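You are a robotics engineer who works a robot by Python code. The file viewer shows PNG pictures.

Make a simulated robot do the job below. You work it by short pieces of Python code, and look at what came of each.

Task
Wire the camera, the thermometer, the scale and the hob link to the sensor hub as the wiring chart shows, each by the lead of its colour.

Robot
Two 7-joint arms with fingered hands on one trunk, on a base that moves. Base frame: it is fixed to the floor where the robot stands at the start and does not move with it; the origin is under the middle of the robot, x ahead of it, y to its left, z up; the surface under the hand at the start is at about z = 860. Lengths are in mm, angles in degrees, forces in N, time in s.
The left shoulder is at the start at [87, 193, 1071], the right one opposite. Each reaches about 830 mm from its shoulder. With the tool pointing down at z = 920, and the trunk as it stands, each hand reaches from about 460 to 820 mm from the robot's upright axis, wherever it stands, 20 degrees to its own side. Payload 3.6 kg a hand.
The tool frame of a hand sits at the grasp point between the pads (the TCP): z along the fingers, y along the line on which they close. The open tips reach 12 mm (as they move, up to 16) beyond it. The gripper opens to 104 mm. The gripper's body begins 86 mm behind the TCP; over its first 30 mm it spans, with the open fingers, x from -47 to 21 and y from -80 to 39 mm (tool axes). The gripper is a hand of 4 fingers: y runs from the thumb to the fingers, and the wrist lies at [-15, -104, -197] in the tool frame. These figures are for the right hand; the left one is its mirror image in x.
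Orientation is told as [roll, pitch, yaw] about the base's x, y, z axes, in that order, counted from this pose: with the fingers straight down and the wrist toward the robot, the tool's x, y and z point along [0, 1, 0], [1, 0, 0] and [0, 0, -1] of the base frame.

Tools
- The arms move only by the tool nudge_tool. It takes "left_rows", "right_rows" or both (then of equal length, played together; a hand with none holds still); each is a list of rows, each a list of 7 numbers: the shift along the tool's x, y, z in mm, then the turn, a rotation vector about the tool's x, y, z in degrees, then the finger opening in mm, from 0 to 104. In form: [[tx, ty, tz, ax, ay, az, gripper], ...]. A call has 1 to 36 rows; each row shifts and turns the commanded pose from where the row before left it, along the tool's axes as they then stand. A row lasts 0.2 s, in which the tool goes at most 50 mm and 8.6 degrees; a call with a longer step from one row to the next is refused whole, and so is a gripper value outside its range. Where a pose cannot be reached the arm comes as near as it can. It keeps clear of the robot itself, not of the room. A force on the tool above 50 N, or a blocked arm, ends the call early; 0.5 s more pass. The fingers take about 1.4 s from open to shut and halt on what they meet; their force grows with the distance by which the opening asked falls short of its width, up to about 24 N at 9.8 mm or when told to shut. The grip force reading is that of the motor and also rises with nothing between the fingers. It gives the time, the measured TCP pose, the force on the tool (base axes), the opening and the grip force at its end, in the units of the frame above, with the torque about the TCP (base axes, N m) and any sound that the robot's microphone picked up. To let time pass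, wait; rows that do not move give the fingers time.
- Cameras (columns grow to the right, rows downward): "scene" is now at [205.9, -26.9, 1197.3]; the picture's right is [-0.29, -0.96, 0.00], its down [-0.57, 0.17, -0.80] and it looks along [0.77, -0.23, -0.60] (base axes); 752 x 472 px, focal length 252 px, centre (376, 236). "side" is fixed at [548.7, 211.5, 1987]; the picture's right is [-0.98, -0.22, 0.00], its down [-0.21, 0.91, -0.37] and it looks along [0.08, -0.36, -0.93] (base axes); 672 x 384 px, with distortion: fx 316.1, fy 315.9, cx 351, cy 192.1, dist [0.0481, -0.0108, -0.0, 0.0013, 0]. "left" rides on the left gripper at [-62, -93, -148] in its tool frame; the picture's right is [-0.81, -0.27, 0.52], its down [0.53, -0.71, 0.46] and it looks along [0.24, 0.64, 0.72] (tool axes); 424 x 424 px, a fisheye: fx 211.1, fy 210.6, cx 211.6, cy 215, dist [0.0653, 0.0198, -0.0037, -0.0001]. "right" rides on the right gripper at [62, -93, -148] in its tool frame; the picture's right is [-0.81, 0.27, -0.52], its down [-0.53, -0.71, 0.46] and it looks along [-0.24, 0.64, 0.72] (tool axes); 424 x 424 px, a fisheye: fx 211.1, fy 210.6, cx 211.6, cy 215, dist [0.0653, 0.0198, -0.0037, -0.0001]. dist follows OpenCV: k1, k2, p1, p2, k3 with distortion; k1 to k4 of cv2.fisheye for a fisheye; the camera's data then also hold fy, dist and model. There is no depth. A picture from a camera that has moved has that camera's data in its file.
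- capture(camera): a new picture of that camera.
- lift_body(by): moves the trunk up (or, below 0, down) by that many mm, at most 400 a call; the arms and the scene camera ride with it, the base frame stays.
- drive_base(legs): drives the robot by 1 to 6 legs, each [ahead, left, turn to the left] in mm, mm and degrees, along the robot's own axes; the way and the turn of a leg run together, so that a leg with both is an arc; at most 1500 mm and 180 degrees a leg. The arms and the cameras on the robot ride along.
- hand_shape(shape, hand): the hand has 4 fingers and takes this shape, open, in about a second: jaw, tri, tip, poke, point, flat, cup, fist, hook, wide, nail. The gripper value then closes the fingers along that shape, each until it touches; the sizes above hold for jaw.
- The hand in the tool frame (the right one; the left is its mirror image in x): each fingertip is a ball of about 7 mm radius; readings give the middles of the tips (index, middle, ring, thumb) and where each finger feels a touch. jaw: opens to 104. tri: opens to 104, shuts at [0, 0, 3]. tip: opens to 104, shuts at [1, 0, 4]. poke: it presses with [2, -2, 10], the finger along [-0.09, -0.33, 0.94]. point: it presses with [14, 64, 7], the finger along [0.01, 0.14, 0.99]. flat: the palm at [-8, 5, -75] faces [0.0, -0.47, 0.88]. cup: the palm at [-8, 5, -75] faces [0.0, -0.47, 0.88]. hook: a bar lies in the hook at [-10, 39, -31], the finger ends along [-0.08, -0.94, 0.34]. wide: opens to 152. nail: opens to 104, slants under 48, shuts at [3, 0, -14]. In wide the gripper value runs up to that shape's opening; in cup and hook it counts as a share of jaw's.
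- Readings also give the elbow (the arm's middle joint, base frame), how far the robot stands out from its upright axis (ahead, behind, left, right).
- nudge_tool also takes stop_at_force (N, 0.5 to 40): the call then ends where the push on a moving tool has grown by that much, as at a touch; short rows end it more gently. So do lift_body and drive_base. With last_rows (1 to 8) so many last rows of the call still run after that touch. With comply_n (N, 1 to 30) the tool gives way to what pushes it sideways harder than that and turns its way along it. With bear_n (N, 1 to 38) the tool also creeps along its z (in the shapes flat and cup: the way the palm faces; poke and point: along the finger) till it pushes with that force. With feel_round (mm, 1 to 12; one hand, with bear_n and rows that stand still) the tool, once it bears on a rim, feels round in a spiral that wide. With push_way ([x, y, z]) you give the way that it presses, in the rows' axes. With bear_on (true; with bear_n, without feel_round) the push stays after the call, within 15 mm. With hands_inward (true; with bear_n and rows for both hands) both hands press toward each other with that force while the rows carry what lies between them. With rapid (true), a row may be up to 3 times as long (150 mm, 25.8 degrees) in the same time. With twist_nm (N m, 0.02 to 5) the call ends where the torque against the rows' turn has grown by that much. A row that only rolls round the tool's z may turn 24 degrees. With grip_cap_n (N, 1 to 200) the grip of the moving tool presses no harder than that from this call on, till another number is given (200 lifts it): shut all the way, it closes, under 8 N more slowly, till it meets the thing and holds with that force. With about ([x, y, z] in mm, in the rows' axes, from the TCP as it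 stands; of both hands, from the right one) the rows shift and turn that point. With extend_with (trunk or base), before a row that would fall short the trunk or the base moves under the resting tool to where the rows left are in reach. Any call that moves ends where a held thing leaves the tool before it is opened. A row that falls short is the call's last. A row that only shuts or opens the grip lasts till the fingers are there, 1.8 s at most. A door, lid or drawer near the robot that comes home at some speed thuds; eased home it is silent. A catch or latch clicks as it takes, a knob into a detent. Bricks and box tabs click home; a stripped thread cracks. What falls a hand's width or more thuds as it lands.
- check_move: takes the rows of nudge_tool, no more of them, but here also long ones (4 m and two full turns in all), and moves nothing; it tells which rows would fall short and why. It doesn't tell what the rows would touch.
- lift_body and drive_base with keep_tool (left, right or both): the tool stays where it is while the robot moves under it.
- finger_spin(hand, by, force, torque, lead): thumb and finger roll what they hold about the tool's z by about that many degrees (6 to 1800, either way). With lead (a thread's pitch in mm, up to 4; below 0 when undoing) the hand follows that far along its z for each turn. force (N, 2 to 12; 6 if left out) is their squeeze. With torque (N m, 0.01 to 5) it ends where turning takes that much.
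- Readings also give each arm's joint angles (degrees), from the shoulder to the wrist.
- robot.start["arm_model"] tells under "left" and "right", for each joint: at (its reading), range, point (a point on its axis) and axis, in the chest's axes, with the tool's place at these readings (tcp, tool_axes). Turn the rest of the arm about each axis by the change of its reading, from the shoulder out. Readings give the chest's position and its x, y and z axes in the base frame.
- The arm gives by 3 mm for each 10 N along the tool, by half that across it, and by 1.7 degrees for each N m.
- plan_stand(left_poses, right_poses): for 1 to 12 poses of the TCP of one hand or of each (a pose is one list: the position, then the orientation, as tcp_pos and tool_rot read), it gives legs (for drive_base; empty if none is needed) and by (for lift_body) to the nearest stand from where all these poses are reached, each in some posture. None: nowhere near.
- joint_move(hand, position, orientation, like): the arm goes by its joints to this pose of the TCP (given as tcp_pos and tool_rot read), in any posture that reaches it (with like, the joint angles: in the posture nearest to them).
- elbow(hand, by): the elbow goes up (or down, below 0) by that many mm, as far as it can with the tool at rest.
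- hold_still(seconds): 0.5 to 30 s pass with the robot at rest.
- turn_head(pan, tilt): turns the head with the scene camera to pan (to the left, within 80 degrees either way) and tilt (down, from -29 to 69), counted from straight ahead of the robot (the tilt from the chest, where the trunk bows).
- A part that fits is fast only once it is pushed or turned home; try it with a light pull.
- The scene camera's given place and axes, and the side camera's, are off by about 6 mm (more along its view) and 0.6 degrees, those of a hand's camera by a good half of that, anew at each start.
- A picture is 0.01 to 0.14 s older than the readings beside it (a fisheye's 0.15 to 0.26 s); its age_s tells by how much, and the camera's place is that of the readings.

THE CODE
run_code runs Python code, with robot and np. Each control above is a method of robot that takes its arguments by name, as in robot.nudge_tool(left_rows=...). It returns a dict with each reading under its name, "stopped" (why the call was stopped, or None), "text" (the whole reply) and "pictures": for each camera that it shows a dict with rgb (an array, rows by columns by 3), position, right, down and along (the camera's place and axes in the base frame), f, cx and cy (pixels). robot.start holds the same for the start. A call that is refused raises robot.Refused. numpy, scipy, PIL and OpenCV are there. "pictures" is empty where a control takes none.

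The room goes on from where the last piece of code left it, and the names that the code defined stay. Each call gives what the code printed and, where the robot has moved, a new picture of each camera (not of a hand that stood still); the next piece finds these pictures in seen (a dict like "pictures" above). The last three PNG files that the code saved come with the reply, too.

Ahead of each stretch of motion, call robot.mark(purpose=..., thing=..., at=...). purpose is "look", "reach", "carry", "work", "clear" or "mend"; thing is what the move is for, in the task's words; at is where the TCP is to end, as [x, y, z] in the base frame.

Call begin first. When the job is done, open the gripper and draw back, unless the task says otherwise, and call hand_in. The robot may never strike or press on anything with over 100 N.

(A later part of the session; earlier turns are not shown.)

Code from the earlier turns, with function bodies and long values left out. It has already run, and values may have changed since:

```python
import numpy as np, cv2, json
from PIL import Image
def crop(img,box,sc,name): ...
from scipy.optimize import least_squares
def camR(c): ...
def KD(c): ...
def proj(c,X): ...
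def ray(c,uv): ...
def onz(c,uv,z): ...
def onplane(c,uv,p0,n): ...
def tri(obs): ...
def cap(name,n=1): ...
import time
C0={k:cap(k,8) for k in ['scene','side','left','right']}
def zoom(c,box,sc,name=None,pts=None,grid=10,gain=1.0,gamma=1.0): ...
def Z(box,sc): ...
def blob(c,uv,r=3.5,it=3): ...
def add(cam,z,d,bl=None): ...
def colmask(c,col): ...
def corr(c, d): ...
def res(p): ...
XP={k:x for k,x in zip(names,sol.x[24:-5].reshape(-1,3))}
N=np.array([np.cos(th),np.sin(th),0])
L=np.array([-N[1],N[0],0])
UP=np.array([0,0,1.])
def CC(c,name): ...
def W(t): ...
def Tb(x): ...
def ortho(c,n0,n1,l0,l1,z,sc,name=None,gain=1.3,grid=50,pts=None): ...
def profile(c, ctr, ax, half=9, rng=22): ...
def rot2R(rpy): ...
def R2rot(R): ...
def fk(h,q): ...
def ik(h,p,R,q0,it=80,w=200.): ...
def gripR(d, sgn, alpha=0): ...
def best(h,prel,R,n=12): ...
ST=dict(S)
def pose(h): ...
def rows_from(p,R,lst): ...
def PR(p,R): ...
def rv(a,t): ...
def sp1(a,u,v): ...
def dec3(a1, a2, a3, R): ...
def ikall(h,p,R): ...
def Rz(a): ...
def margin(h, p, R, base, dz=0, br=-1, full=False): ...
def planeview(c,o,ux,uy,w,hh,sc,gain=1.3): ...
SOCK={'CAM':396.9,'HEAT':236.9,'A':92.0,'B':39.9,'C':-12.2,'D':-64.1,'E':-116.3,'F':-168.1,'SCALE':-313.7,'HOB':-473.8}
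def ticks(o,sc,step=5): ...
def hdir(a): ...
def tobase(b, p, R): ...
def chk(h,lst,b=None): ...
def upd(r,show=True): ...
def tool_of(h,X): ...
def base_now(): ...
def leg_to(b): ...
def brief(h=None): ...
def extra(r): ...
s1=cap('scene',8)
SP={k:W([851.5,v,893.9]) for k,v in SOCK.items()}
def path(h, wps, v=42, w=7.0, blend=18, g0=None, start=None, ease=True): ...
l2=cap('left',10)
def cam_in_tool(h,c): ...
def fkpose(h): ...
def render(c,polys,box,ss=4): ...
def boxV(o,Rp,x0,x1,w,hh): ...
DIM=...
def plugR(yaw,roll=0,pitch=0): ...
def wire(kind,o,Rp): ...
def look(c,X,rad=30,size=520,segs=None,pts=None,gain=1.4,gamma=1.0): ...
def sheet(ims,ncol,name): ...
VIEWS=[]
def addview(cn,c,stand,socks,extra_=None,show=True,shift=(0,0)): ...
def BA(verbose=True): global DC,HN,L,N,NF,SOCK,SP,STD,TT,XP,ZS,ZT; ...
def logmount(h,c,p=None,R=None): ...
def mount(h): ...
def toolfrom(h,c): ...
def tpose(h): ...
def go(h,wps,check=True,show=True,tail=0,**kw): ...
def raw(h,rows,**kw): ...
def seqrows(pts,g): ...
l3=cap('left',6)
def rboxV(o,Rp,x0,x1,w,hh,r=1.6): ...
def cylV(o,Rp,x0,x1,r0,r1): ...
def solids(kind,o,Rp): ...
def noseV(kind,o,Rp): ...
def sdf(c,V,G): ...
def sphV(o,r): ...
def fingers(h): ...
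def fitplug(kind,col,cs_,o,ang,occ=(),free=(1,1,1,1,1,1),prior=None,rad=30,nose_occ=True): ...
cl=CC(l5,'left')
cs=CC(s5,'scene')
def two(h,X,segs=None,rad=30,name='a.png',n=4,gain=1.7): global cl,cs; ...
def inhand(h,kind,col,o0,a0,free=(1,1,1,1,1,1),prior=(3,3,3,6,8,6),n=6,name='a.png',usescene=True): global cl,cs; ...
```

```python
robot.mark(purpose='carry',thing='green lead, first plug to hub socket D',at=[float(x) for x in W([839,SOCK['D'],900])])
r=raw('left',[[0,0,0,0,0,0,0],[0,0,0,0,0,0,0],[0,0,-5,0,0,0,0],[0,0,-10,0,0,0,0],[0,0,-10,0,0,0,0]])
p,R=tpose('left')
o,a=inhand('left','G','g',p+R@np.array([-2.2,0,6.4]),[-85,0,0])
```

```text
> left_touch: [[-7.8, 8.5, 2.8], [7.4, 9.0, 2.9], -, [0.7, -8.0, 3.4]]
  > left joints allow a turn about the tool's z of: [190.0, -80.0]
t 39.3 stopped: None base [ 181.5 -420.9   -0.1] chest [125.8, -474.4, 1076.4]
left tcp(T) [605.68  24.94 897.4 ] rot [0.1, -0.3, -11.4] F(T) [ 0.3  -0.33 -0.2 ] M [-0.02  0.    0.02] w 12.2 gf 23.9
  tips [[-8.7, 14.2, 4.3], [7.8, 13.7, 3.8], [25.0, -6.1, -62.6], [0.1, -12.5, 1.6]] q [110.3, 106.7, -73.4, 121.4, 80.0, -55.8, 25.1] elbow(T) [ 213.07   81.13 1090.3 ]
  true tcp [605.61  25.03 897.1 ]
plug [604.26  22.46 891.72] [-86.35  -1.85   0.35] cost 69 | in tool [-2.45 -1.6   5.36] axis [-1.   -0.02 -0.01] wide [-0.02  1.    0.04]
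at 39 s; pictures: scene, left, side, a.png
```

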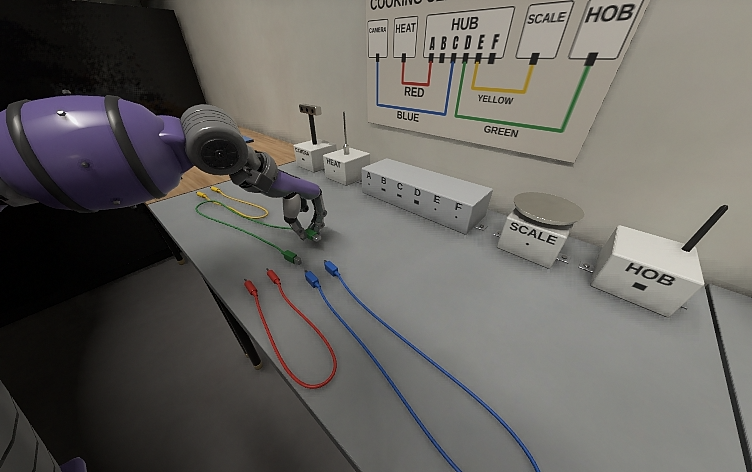

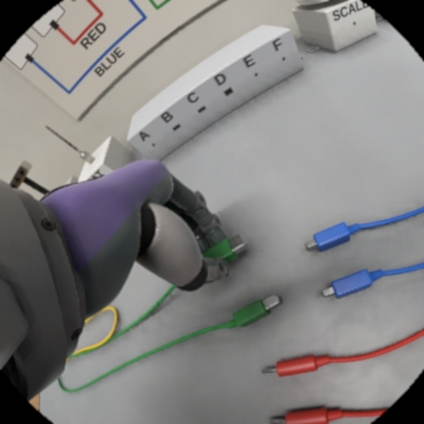

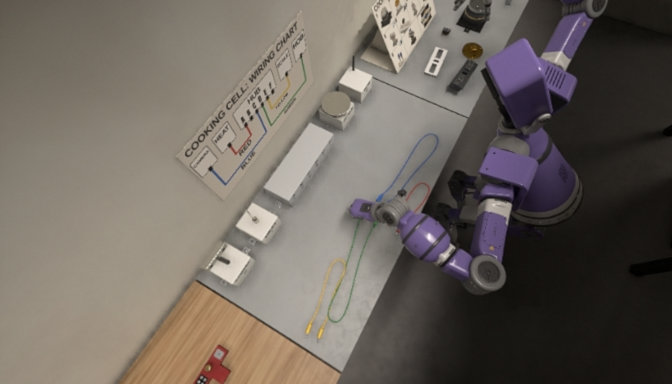

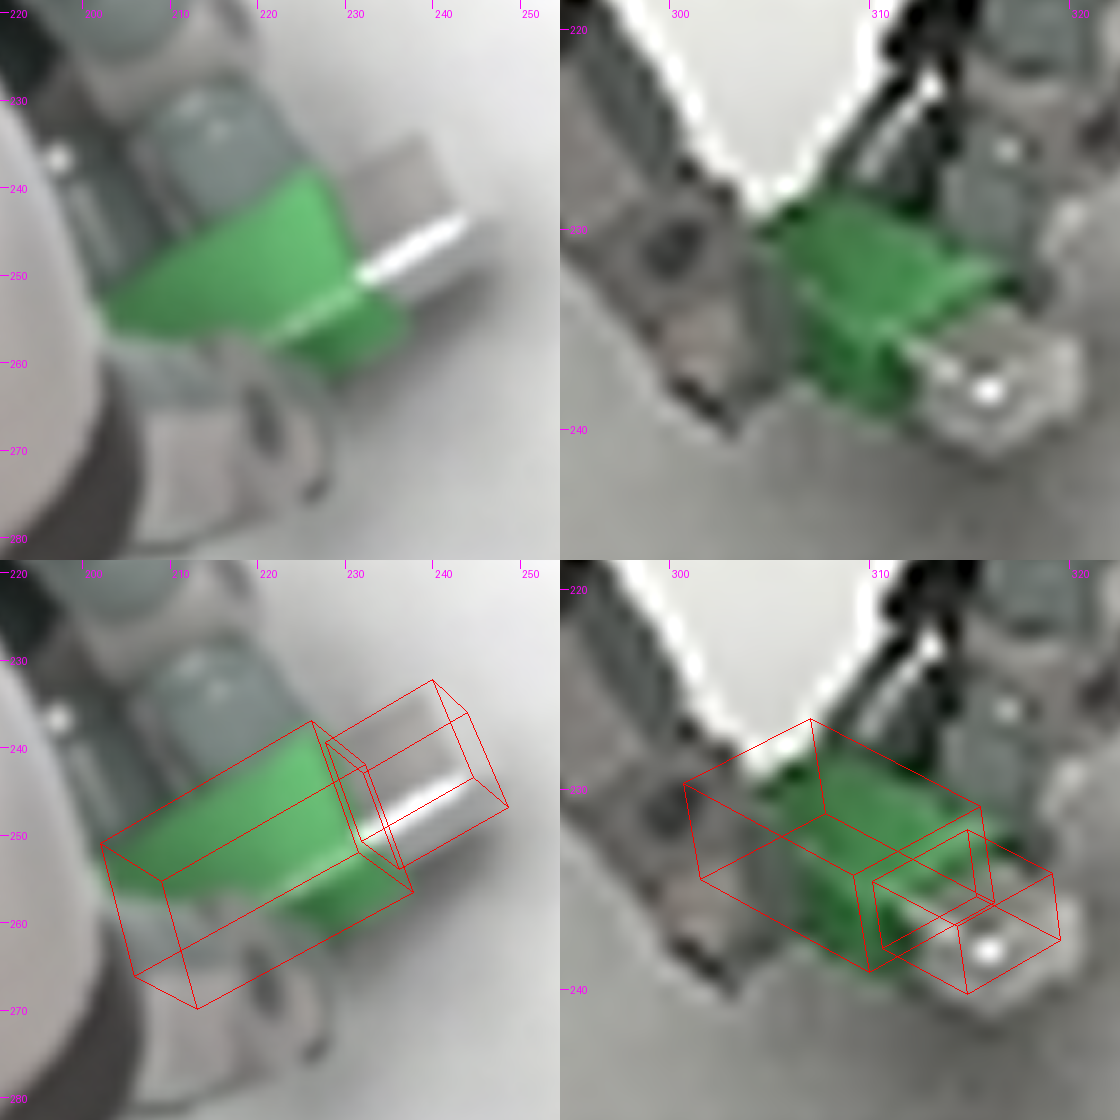

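```python
from scipy.ndimage import gaussian_filter
def rays(c,G):
    K,D=KD(c); x=(G[:,0]-K[0,2])/K[0,0]; y=(G[:,1]-K[1,2])/K[1,1]
    if c.get('model')=='fisheye':
        td=np.hypot(x,y); th=td.copy()
        for i in range(20): th=td/(1+D[0]*th**2+D[1]*th**4+D[2]*th**6+D[3]*th**8)
        s=np.sin(th)/np.maximum(td,1e-9); v=np.c_[x*s,y*s,np.cos(th)]
    else: v=np.c_[x,y,np.ones(len(x))]
    v=v@camR(c); return v/np.linalg.norm(v,axis=1)[:,None]
def prism(x0,x1,w,hh,r,tip=0,round_=False):
    pl=[[1,0,0,x1],[-1,0,0,-x0]]
    angs=np.arange(0,360,30)
    for a in np.radians(angs):
        cy,sz=np.cos(a),np.sin(a); dd=w/2 if round_ else (w/2-r)*abs(cy)+(hh/2-r)*abs(sz)+r
        pl.append([0,cy,sz,dd])
    if tip:
        for a in np.radians(np.arange(0,360,90)):
            cy,sz=np.cos(a),np.sin(a); dd=w/2*abs(cy)+hh/2*abs(sz); k=np.sqrt(.5)
            pl.append([k,cy*k,sz*k,(x1+dd-tip)*k])
    return np.array(pl,float)
def polys(kind):
    D_=DIM[kind]; b=D_['bl']/2; J=kind=='J'
    return [prism(-b,b,D_['bw'],D_['bh'],D_.get('r',1.8),0,J),prism(b-1,b+D_['nl'],D_['nw'],D_['nh'],1.0,1.0,J),prism(-b-9,-b+1,6.4,6.4,0,0,True)]
def cast(PL,o,v):
    best=np.full(len(v),np.inf); lab=np.full(len(v),-1); off=0
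    for P_ in PL:
        den=v@P_[:,:3].T; num=P_[:,3]-P_[:,:3]@o; t=num/np.where(np.abs(den)<1e-9,1e-9,den)
        tin=np.where(den<0,t,-np.inf); i=tin.argmax(1); t0=tin.max(1); t1=np.where(den>0,t,np.inf).min(1)
        hit=(t0<t1)&(t0<best); best[hit]=t0[hit]; lab[hit]=i[hit]+off; off+=len(P_)
    return lab,off
def fit2(kind,cs_,o,ang,front=(),behind=(),free=(1,1,1,1,1,1),prior=(2,2,2,5,6,5),dims=(),extra_mask=None,margin_=4.0,dump=None):
    Rp=plugR(*ang); data=[]; SS=3
    for ci,c in enumerate(cs_):
        V=np.vstack([solids(kind,o,Rp)[0],noseV(kind,o,Rp)]); uv=proj(c,V); k=np.linalg.norm(proj(c,o+camR(c)[0])[0]-proj(c,o)[0]); mg=margin_*k+1
        x0,y0=np.floor(uv.min(0)-mg-3).astype(int); x1,y1=np.ceil(uv.max(0)+mg+3).astype(int); x0=max(x0,0);y0=max(y0,0); x1=min(x1,c['rgb'].shape[1]); y1=min(y1,c['rgb'].shape[0])
        X,Y=np.meshgrid(np.arange(x0,x1),np.arange(y0,y1)); G=np.c_[X.ravel(),Y.ravel()].astype(float)
        Xs,Ys=np.meshgrid(x0+(np.arange((x1-x0)*SS)+.5)/SS-.5,y0+(np.arange((y1-y0)*SS)+.5)/SS-.5); vv=rays(c,np.c_[Xs.ravel(),Ys.ravel()])
        use=sdf(c,V,G)<mg
        for F_ in front[ci] if len(front) else []: use&=sdf(c,F_,G)>0.5
        u=(G-G.mean(0))/G.std(0); B=[np.ones(len(G)),u[:,0],u[:,1],u[:,0]**2,u[:,1]**2,u[:,0]*u[:,1]]
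        for F_ in behind[ci] if len(behind) else []:
            m=1/(1+np.exp(np.clip(sdf(c,F_,G)/0.6,-30,30))); B+=[m,m*u[:,0],m*u[:,1]]
        data.append(dict(c=c,sh=X.shape,v=vv,use=use,B=np.array(B).T,u=u,I=np.asarray(c['rgb'],float)[Y,X].reshape(-1,3),fish=c.get('model')=='fisheye'))
    fr=np.array(free,bool); x0=np.r_[Tb(o),ang]; d0=dict(DIM[kind])
    def f(q,out=None):
        x=x0.copy(); x[fr]+=q[:fr.sum()]; oo=W(x[:3]); Rq=plugR(*x[3:]); r=[]
        for j,nm in enumerate(dims): DIM[kind][nm]=d0.get(nm,1.8)+q[fr.sum()+j]
        PL=polys(kind)
        for D_ in data:
            lab,nl=cast(PL,Rq.T@(D_['c']['position']-oo),D_['v']@Rq); H_,W_=D_['sh']
            oh=np.zeros((H_*W_,nl+1),np.float32); pix=(np.arange(H_*SS)[:,None]//SS*W_+np.arange(W_*SS)[None,:]//SS).ravel()
            oh=np.bincount(pix*(nl+1)+lab+1,minlength=H_*W_*(nl+1)).reshape(H_,W_,nl+1)/SS**2
            if D_['fish']: oh=gaussian_filter(oh,(0.85,0.85,0),mode='nearest')
            else: oh=1.7*gaussian_filter(oh,(0.4,0.4,0),mode='nearest')-0.7*gaussian_filter(oh,(1.1,1.1,0),mode='nearest')
            oh=oh.reshape(-1,nl+1); n0=len(PL[0]); n1=n0+len(PL[1]); body=oh[:,1:1+n0].sum(1,keepdims=True); nose=oh[:,1+n0:1+n1].sum(1,keepdims=True); rel=oh[:,1+n1:].sum(1,keepdims=True)
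            A=np.c_[oh[:,:1]*D_['B'],body,body*D_['u'],nose,rel,oh[:,1:]]; nb=D_['B'].shape[1]
            lam=np.r_[1e-4,np.full(nb-1,0.05),1e-4,0.3,0.3,1e-4,1e-4,np.full(nl,0.08)]
            Au=A[D_['use']]; I=D_['I'][D_['use']]; k=np.linalg.solve(Au.T@Au+np.diag(lam),Au.T@I); e=Au@k-I
            e=np.c_[e.mean(1)/9,(e-e.mean(1,keepdims=True))/6]; r.append(e.ravel())
            if out is not None: out.append(np.hstack([(D_['I']*np.where(D_['use'],1,0.5)[:,None]).reshape(H_,W_,3),(A@k*np.where(D_['use'],1,0.5)[:,None]).reshape(H_,W_,3)]))
        r.append(2*q/np.r_[np.array(prior,float)[fr],np.full(len(dims),1.0)])
        return np.concatenate(r)
    st=np.r_[np.array([.25,.25,.25,1,1.5,1])[fr],np.full(len(dims),.25)]; n=len(st)
    s=least_squares(f,np.zeros(n),x_scale=st*4,loss='soft_l1',max_nfev=14,jac=lambda q:np.array([(f(q+e_*st)-f(q-e_*st))/(2*(e_@st)) for e_ in np.eye(n)]).T)
    out=[]; f(s.x,out); dm={nm:round(DIM[kind][nm],2) for nm in dims}; DIM[kind].update(d0)
    if dump: sheet([Image.fromarray(np.clip(a*1.5,0,255).astype(np.uint8)).resize((900,420),Image.BICUBIC) for a in out],2 if len(out)>2 else 1,dump)
    x=x0.copy(); x[fr]+=s.x[:fr.sum()]; return W(x[:3]),x[3:],s.cost,dm
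t=time.time()
for k,y in [('G2',-85),('B1',85),('B2',85)]:
    DIM[k[0]].setdefault('r',1.8)
    res_=fit2(k[0],[CC(l2,'left'),CC(l3,'left'),CC(s1,'scene'),CC(C0['scene'],'scene')],XP[k],[y,90,0],free=(1,1,1,1,0,0),dims=('bl','bw','bh','nl','nw','nh'),dump='a.png' if k=='G2' else 'b.png')
    print(k,Tb(res_[0]),res_[1:],time.time()-t)
```

```text
G2 [551.96  15.62 866.58] (array([-81.89,  90.  ,   0.  ]), np.float64(667.0399716884529), {'bl': np.float64(27.27), 'bw': np.float64(16.62), 'bh': np.float64(11.37), 'nl': np.float64(12.41), 'nw': np.float64(11.84), 'nh': np.float64(7.81)}) 13.541224479675293
B1 [582.29 -68.21 867.15] (array([84.4, 90. ,  0. ]), np.float64(1090.6314758917792), {'bl': np.float64(26.9), 'bw': np.float64(16.16), 'bh': np.float64(11.54), 'nl': np.float64(8.84), 'nw': np.float64(12.57), 'nh': np.float64(4.35)}) 20.841410636901855
B2 [542.37 -64.09 866.68] (array([83.8, 90. ,  0. ]), np.float64(1153.7895987448396), {'bl': np.float64(27.06), 'bw': np.float64(16.59), 'bh': np.float64(11.31), 'nl': np.float64(8.97), 'nw': np.float64(12.52), 'nh': np.float64(4.26)}) 32.90811514854431
at 39 s; pictures: a.png, b.png
```

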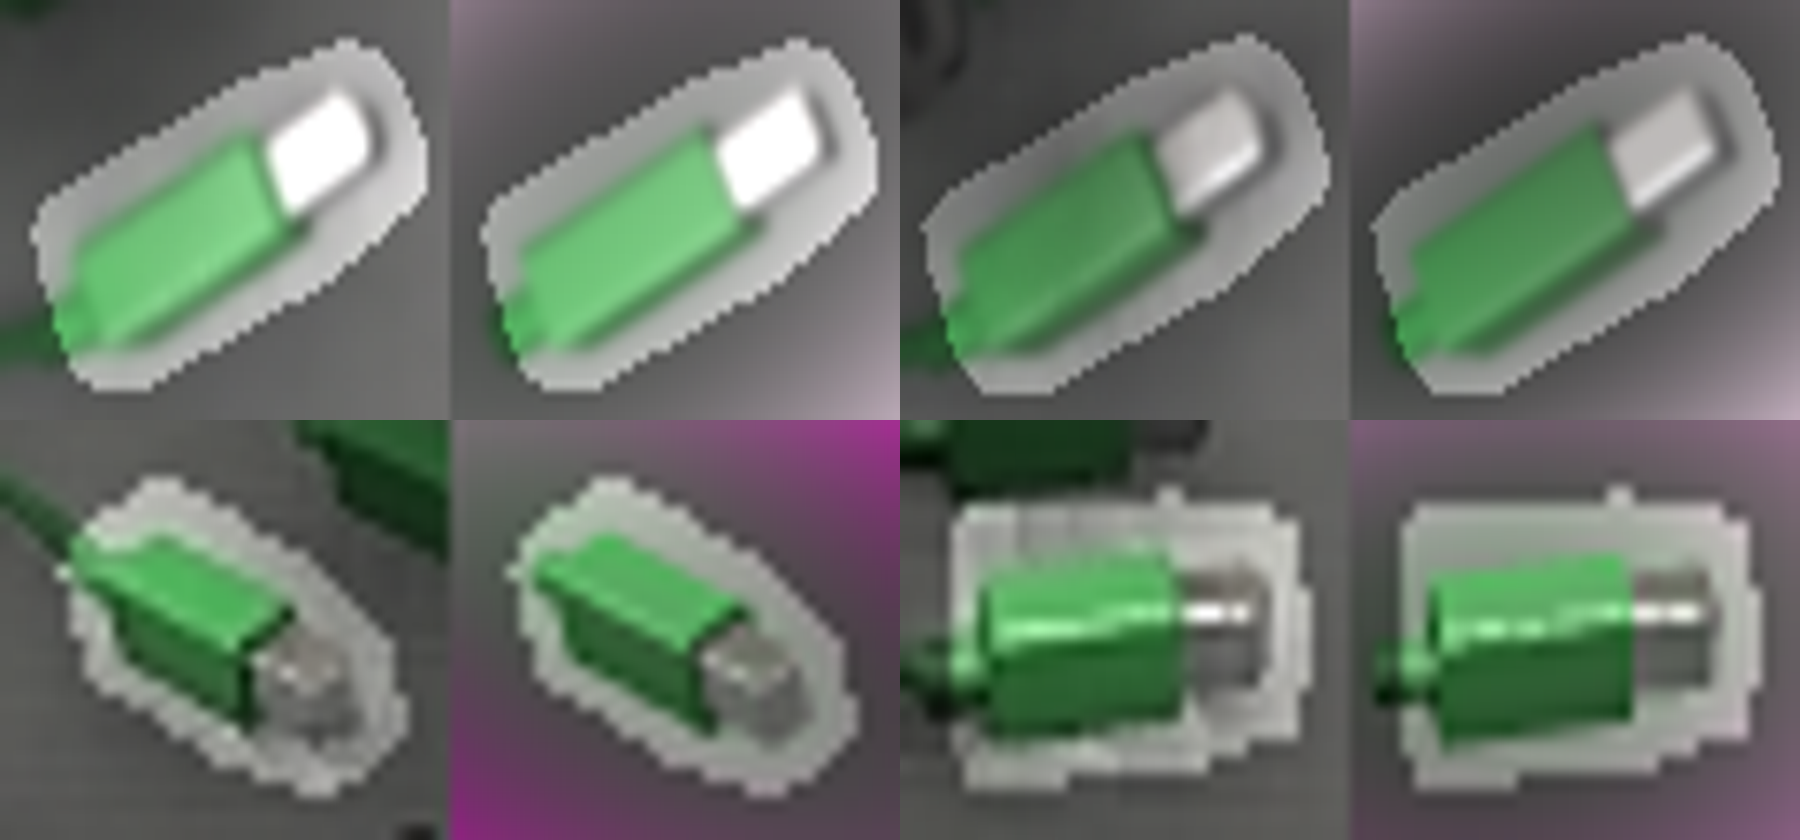

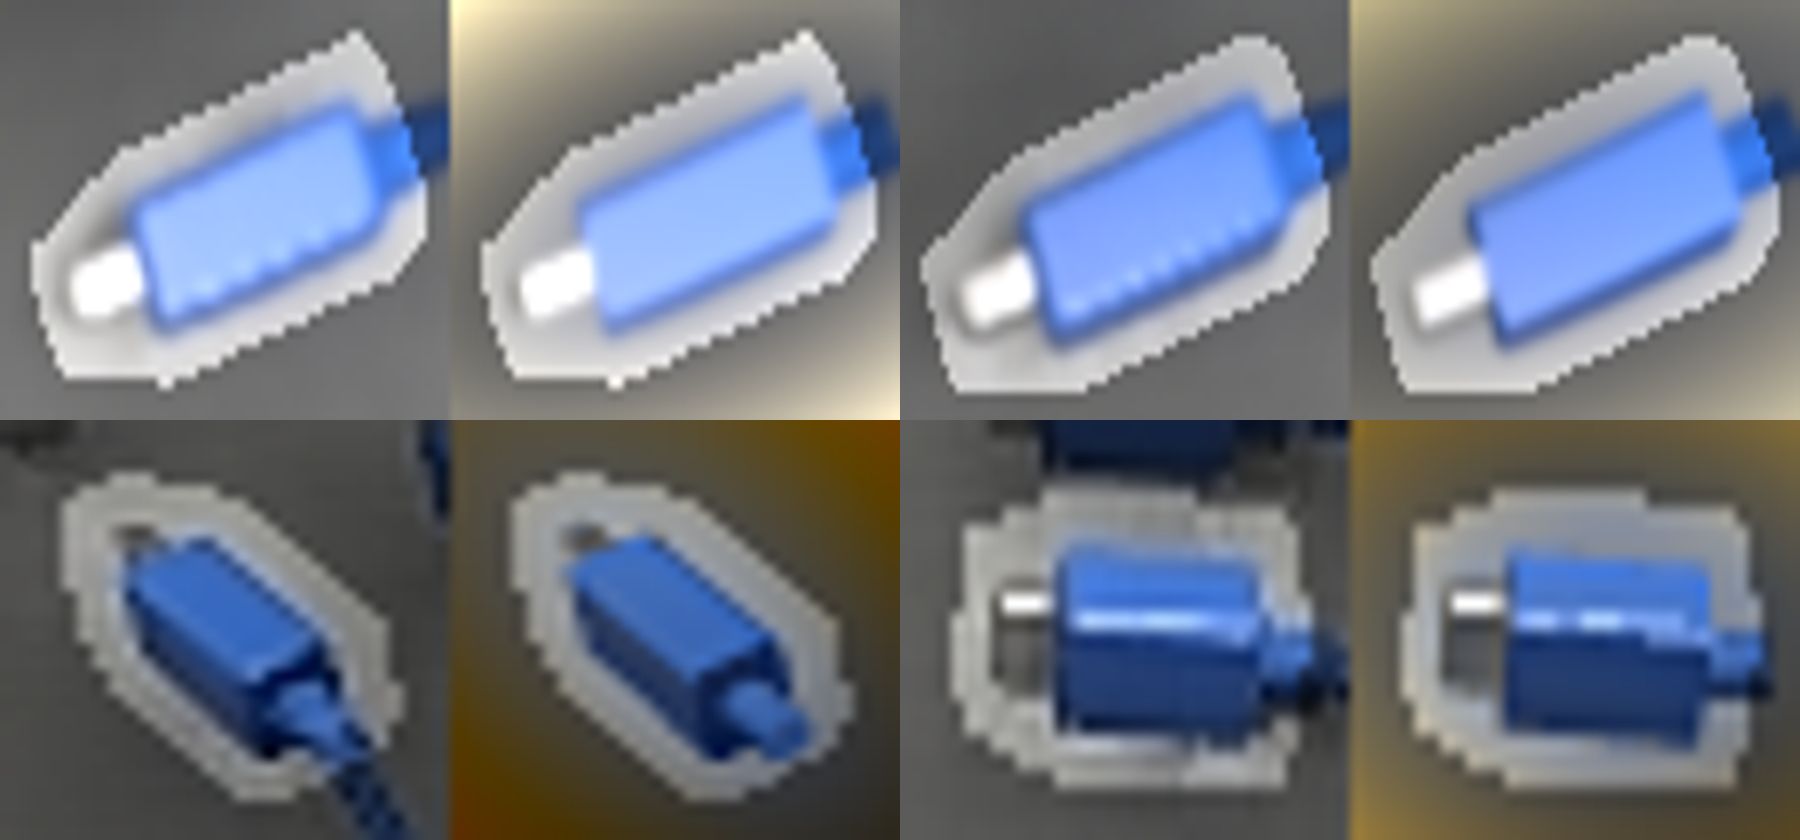

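```python
DIM['G'].update(bl=27,bw=16.4,bh=11.4,nl=12.4,nw=11.8,nh=7.9); DIM['B'].update(bl=27,bw=16.4,bh=11.4,nl=8.9,nw=12.5,nh=4.4)
def fingers2(h):
    p,R=tpose(h); t=np.array(ST[h+'_fingertips'],float); out=[]
    for i,(dv,r_,r2) in {0:((0,12,-25),7,8),1:((0,12,-25),7,8),3:((0,-20,-25),10,15)}.items():
        out.append(np.vstack([sphV(p+R@t[i],r_),sphV(p+R@(t[i]+dv),r2)]))
    return out
def inhand2(h,kind,o0,a0,free=(1,1,1,1,1,1),prior=(2,2,2,5,6,5),n=6,usescene=True,scene_front=(2,),recap=True):
    global cl,cs
    if recap: cl=CC(cap(h,n),h); cs=CC(cap('scene',n),'scene')
    p,R=tpose(h); F=fingers2(h)
    V=[cl,cs] if usescene else [cl]
    o,a,cst,_=fit2(kind,V,o0,a0,front=[[F[2]],[F[i] for i in scene_front]],behind=[F[:2],[F[i] for i in range(3) if i not in scene_front]],free=free,prior=prior,dump='b.png')
    Rp=plugR(*a); print('plug',Tb(o),a,'cost',round(cst),'| in tool',R.T@(o-p),'axis',R.T@Rp[:,0]*57.3,'wide',R.T@Rp[:,1]*57.3)
    X=o+Rp[:,0]*4
    sheet([look(c,X,size=500,rad=28,gain=1.7,gamma=0.8,segs=sg) for sg in [None,wire(kind,o,Rp)] for c in [cl,cs]],2,'a.png')
    HELD[h]=(R.T@(o-p),R.T@Rp,kind)
    return o,a
HELD={}
o,a=inhand2('left','G',p+R@np.array([-2.2,0,6.4]),[-85,0,0],recap=False)
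```

```text
plug [606.89  24.2  887.15] [-86.25  -0.69   1.03] cost 393 | in tool [-0.97  1.14  9.95] axis [-57.27  -1.23  -1.18] wide [-1.25 57.28  1.07]
at 39 s; pictures: b.png, a.png
```

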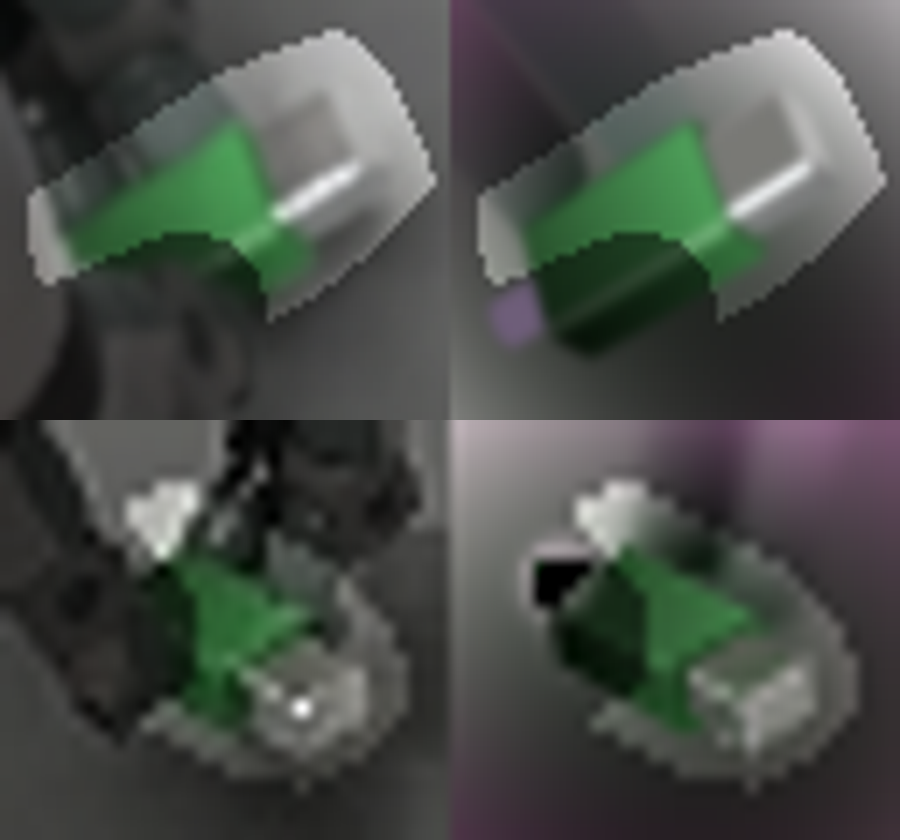

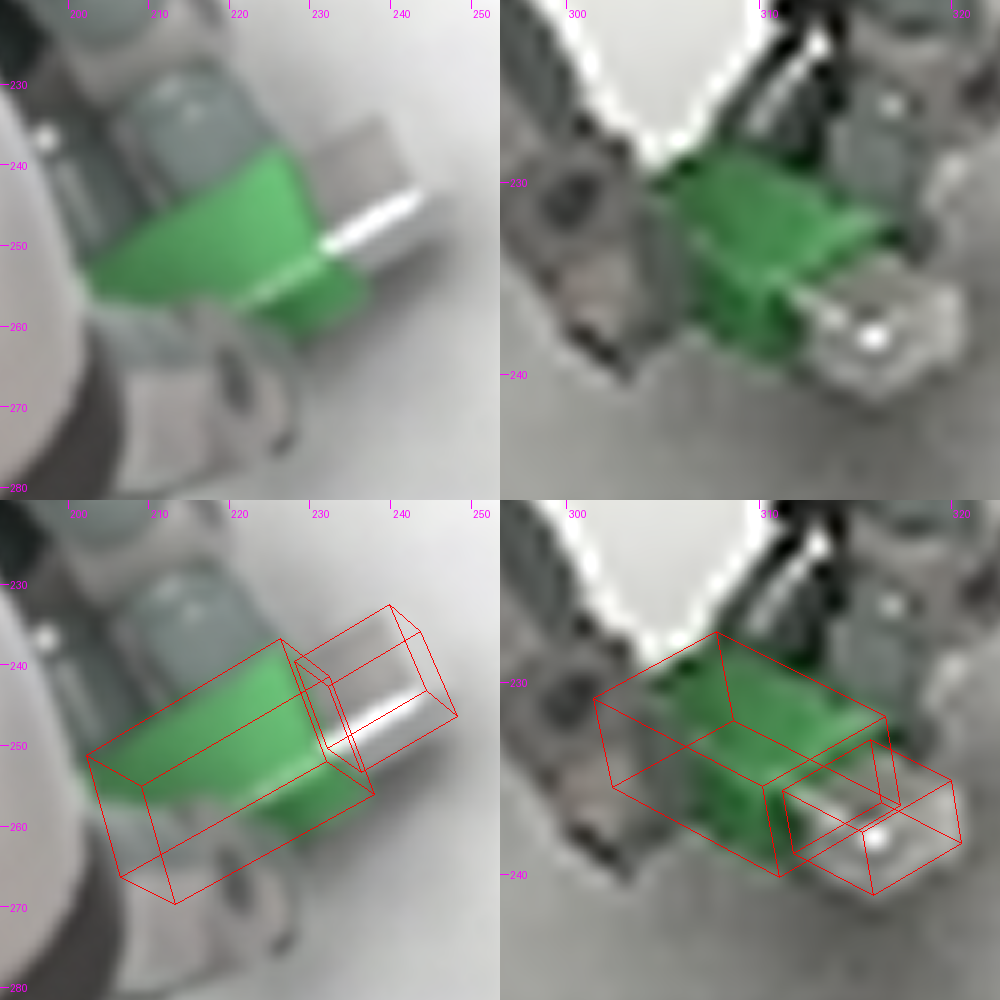

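```python
HELD['left']=(np.array([-1.6,0,7.8]),HELD['left'][1],'G')
def toolfor(h,sock,gap,dl=0,dz=0):
    # tool pose that puts the held plug's tip 'gap' before the face
    t,Rr,kind=HELD[h]; Rp=plugR(0,0,0); R=Rp@Rr.T; D_=DIM[kind]
    o=SP[sock]-N*(gap+D_['bl']/2+D_['nl'])+L*dl+UP*dz
    return o-R@t,R
pi_,Ri=toolfor('left','D',105,dz=4)
print(Tb(pi_),R2rot(Ri))
r=go('left',[(pi_,Ri,0)])
l6=cap('left',8); s6=cap('scene',6)
zoom(CC(l6,'left'),(180,60,424,424),3.5,'a.png',gain=1.3,pts=proj(CC(l6,'left'),list(SP.values())),grid=20)
zoom(CC(s6,'scene'),(280,120,520,270),6,'b.png',gain=1.3,pts=proj(CC(s6,'scene'),list(SP.values())))
```

```text
[721.96 -66.31 905.54] [ 1.16 -1.1  74.83]
  > left_touch: [[-8.5, 9.0, 2.5], [9.7, 9.3, 3.5], -, [1.5, -8.3, 3.5]]
  > left joints allow a turn about the tool's z of: [250.0, -70.0]
t 42.5 stopped: None base [ 181.5 -420.9   -0.1] chest [123.9, -475.4, 1077.9]
left tcp(T) [723.79 -65.82 905.3 ] rot [1.4, -0.7, 75.2] F(T) [0.08 0.44 0.6 ] M [ 0.03 -0.    0.02] w 12.6 gf 24.0
  tips [[-8.7, 14.2, 4.3], [10.3, 14.4, 3.8], [24.6, -4.5, -65.8], [1.0, -12.1, 2.2]] q [135.0, 52.1, -98.8, 94.9, 68.2, -115.3, 127.4] elbow(T) [ 483.92   -0.87 1106.1 ]
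  true tcp [724.81 -64.74 905.64] err [2.85 1.57 0.1 ] rot err [-0.15  0.16  0.24]
at 43 s; pictures: scene, left, side, a.png, b.png
```

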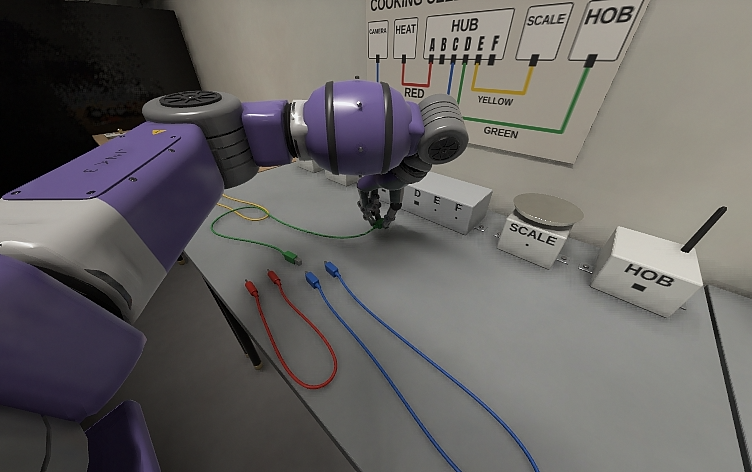

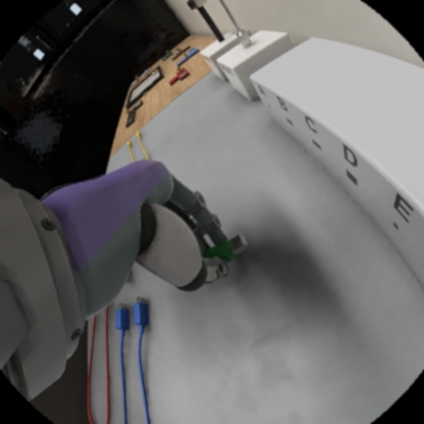

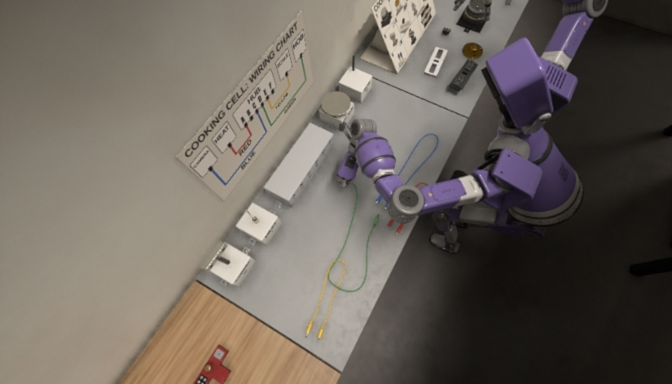

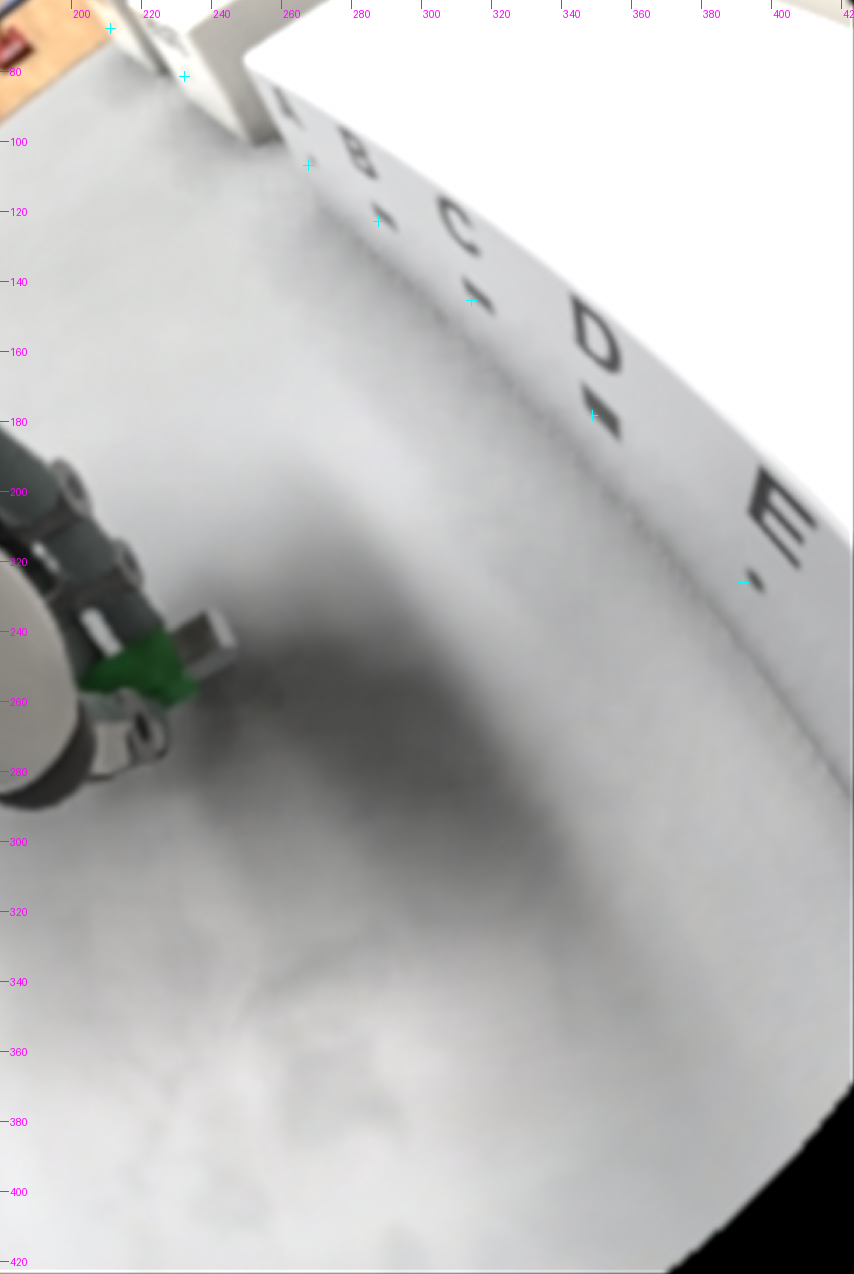

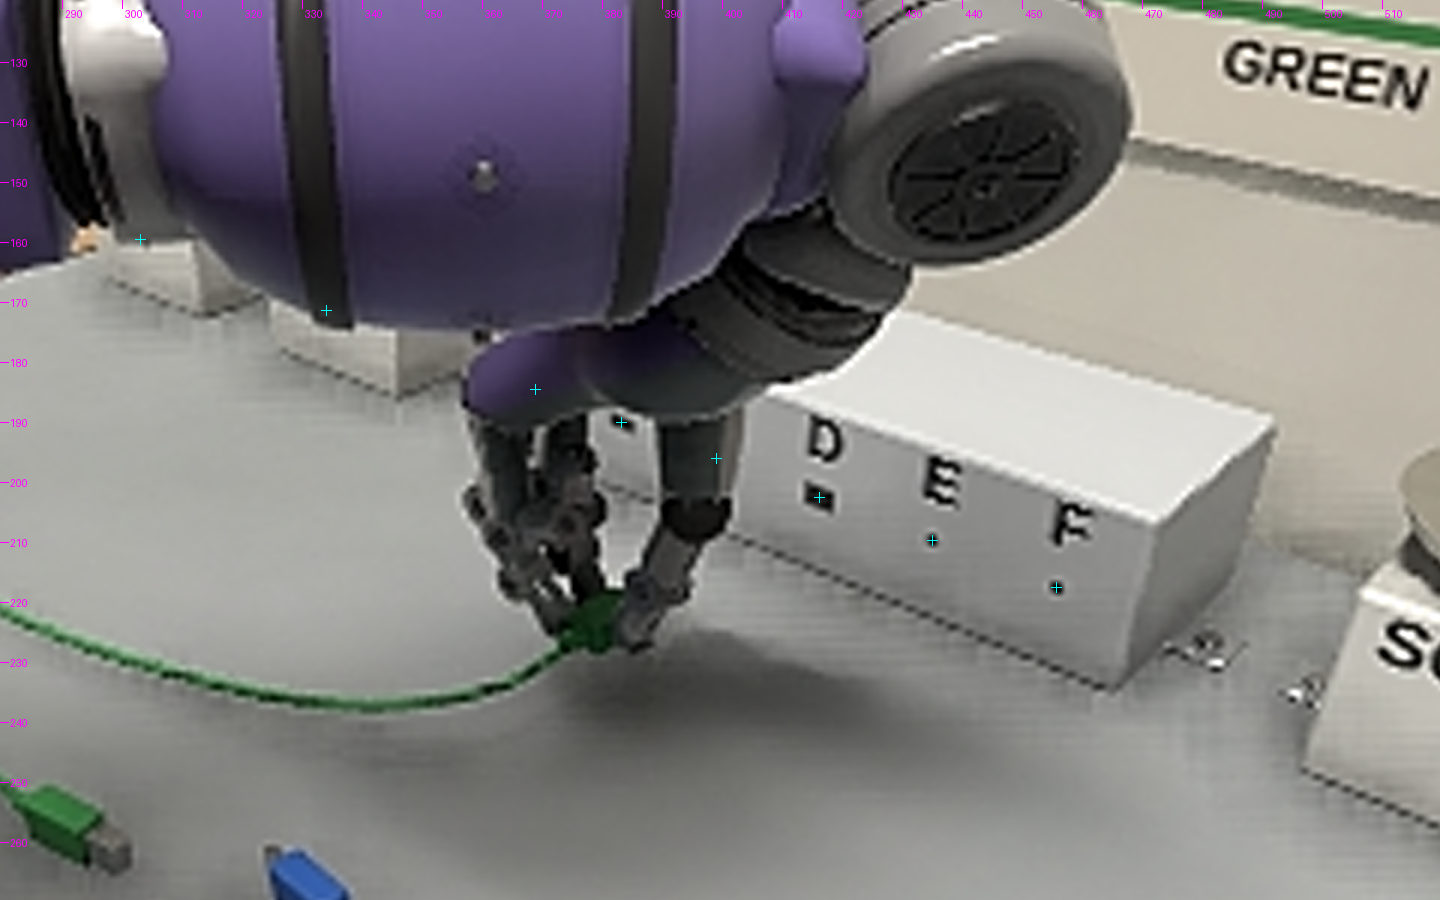

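```python
def blob2(c,X,hw,hh,it=4):
    # centroid of a dark mark on the face plane, found in a rectified view
    X=np.array(X,float)
    for i in range(it):
        o,xs,ys=planeview(c,X,-L,-UP,2*hw+6,2*hh+6,3,1.0); g=o.mean(2); XX,YY=np.meshgrid(xs,ys)
        ring=(np.abs(XX)>hw)|(np.abs(YY)>hh); A=np.c_[np.ones(ring.sum()),XX[ring],YY[ring]]; k=np.linalg.lstsq(A,g[ring],rcond=None)[0]
        res_=g[ring]-A@k; ok=res_>-2*res_.std(); k=np.linalg.lstsq(A[ok],g[ring][ok],rcond=None)[0]
        w=np.clip(k[0]+k[1]*XX+k[2]*YY-g,0,None)*(~ring); w=np.clip(w-0.25*w.max(),0,None)
        X=X-L*(w*XX).sum()/w.sum()-UP*(w*YY).sum()/w.sum()
    return tuple(proj(c,X)[0])
def addview2(cn,c,stand,socks,extra_=None,guess=None):
    cc=CC(c,cn); ob={}
    for k in socks:
        X=XP['s'+k]; u=proj(cc,X)[0]; X0=X if guess is None or k not in guess else onplane(cc,guess[k],X,N)
        ob['s'+k]=blob2(cc,X0,7 if k in('A','E','F','HEAT','SCALE') else 11,8.5); print(k,np.round(np.array(ob['s'+k])-u,2),end=' ')
    print(); ob.update(extra_ or {}); VIEWS.append(dict(cam=cn,c={a:b for a,b in c.items() if a!='rgb'},stand=stand,obs=ob))
z=Z((180,60),3.5)
cl6=CC(l6,'left')
ex_={}
for k,y in [('B1',84.4),('B2',83.8)]:
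    o_,a_,cst,_=fit2('B',[cl6],XP[k]-UP*0.8,[y,90,0],free=(1,1,0,0,0,0),margin_=3); ex_[k]=tuple(proj(cl6,o_)[0]); print(k,Tb(o_))
addview2('left',l6,1,['B','C','D','E'],dict(hubTLF=z(243,60),**ex_),guess=dict(B=z(385,217),C=z(478,296),D=z(601,412),E=z(755,580)))
addview2('scene',s6,1,['D','E','F','SCALE','HOB'])
addview2('left',l3,1,['A','B','C','D','E','F'])
BA()
p,R=tpose('left'); CH=np.array(ST['chest axes']).T
Q,E,mg=ikall('left',CH.T@(toolfor('left','D',0)[0]-ST['chest position']),CH.T@R)
for q,e,m in zip(Q,E,mg):
    if m>0 and q[5]<0 and q[2]<0 and q[1]<90 and int(q[4]*10)%2==0: print(q,Tb(CH@e+ST['chest position']),round(m))
```

```text
B1 [582.5  -68.58 867.  ]
B2 [542.62 -64.16 866.98]
B [ 1.47 -1.53] C [ 1.85 -1.49] D [ 2.53 -1.16] E [ 3.27 -0.46] 
D [-0.04 -0.03] E [-0.02 -0.05] F [ 0.02 -0.02] SCALE [0.03 0.01] HOB [ 0.11 -0.02] 
A [-0.22 -0.34] B [-0.21 -0.32] C [-0.17 -0.36] D [-0.12 -0.4 ] E [-0.1  -0.36] F [-0.02 -0.44] 
rms 0.5012511317394505 zs,zt,ztable,head,nface [893.92 931.01 859.78 -16.51 855.28]
{'CAM': 397.5, 'HEAT': 237.3, 'A': 91.9, 'B': 39.8, 'C': -12.3, 'D': -64.5, 'E': -116.8, 'F': -168.8, 'SCALE': -314.5, 'HOB': -475.5}
[[ 3.73  0.69 17.38  0.4   0.13  0.01]
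 [-0.6  -0.77 -1.56  0.25  0.07  0.23]
 [-0.48  1.89  2.68 -0.04 -0.15  0.22]
 [ 2.4   0.03 -1.86  0.08  0.04  0.13]]
view noise [0.31 0.25 0.6  0.1  0.01 0.06] stands [ 0.08  0.21 -0.01 -0.09 -0.21  0.01]
[ 119.75   32.74  -73.     58.     41.89 -114.51  103.56] [ 548.76  -83.61 1052.57] 0
[ 133.01   33.27 -101.55   58.     65.26 -104.84  111.13] [ 545.76  -81.6  1102.21] 10
[ 139.28   31.49 -115.53   58.     76.07  -99.15  113.17] [ 545.09  -88.33 1126.31] 16
[ 143.03   29.62 -124.52   58.     83.08  -95.19  113.9 ] [ 544.97  -95.53 1141.37] 20
[ 146.33   27.28 -133.17   58.     90.01  -91.18  114.15] [ 545.11 -104.74 1155.3 ] 14
[ 147.8    25.96 -137.37   58.     93.46  -89.16  114.09] [ 545.28 -110.05 1161.75] 10
[ 150.35   23.04 -145.51   58.    100.41  -85.17  113.6 ] [ 545.83 -121.93 1173.47] 1
at 43 s; pictures: none, as the robot has not moved
```

```python
pi_,Ri=toolfor('left','D',8)
r=go('left',[(pi_,Ri,0)],v=30)
def heldpose(h):
    p,R=tpose(h); t,Rr,kind=HELD[h]; return p+R@t,R@Rr,kind
def tip_of(h):
    o,Rp,kind=heldpose(h); D_=DIM[kind]; return o+Rp[:,0]*(D_['bl']/2+D_['nl'])
def sockwire(k,w_=12.6,hh=8.8):
    V=[SP[k]+L*a*w_/2+UP*b*hh/2 for a,b in[(-1,-1),(1,-1),(1,1),(-1,1)]]; return [(V[i],V[(i+1)%4]) for i in range(4)]
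o,Rp,kind=heldpose('left'); print('tip-socket',Tb(tip_of('left')-SP['D']))
two('left',tip_of('left')-N*8,wire(kind,o,Rp)+sockwire('D'),rad=35,n=6,gain=2.0)
```

```text
> left_touch: [[-7.6, 9.1, 3.1], [9.8, 9.5, 3.3], -, [1.1, -7.4, 2.9]]
  > left joints allow a turn about the tool's z of: [160.0, -30.0]
t 44.1 stopped: None base [ 182.3 -420.5    0. ] chest [124.5, -473.7, 1080.2]
left tcp(T) [819.1  -66.24 902.1 ] rot [0.9, -1.0, 74.7] F(T) [-0.32  0.01 -0.7 ] M [ 0.02 -0.03  0.  ] w 12.6 gf 24.0
  tips [[-8.7, 14.2, 4.3], [10.3, 13.0, 4.5], [24.6, -4.5, -65.8], [1.0, -12.1, 2.2]] q [136.2, 35.2, -107.3, 63.6, 69.7, -103.5, 114.9] elbow(T) [ 537.23  -70.63 1115.4 ]
  true tcp [817.98 -65.35 903.6 ] err [-1.96 -0.7   1.85] rot err [-0.07 -0.11  0.1 ]
tip-socket [-9.94 -0.67  1.9 ]
at 44 s; pictures: scene, left, side, a.png
```

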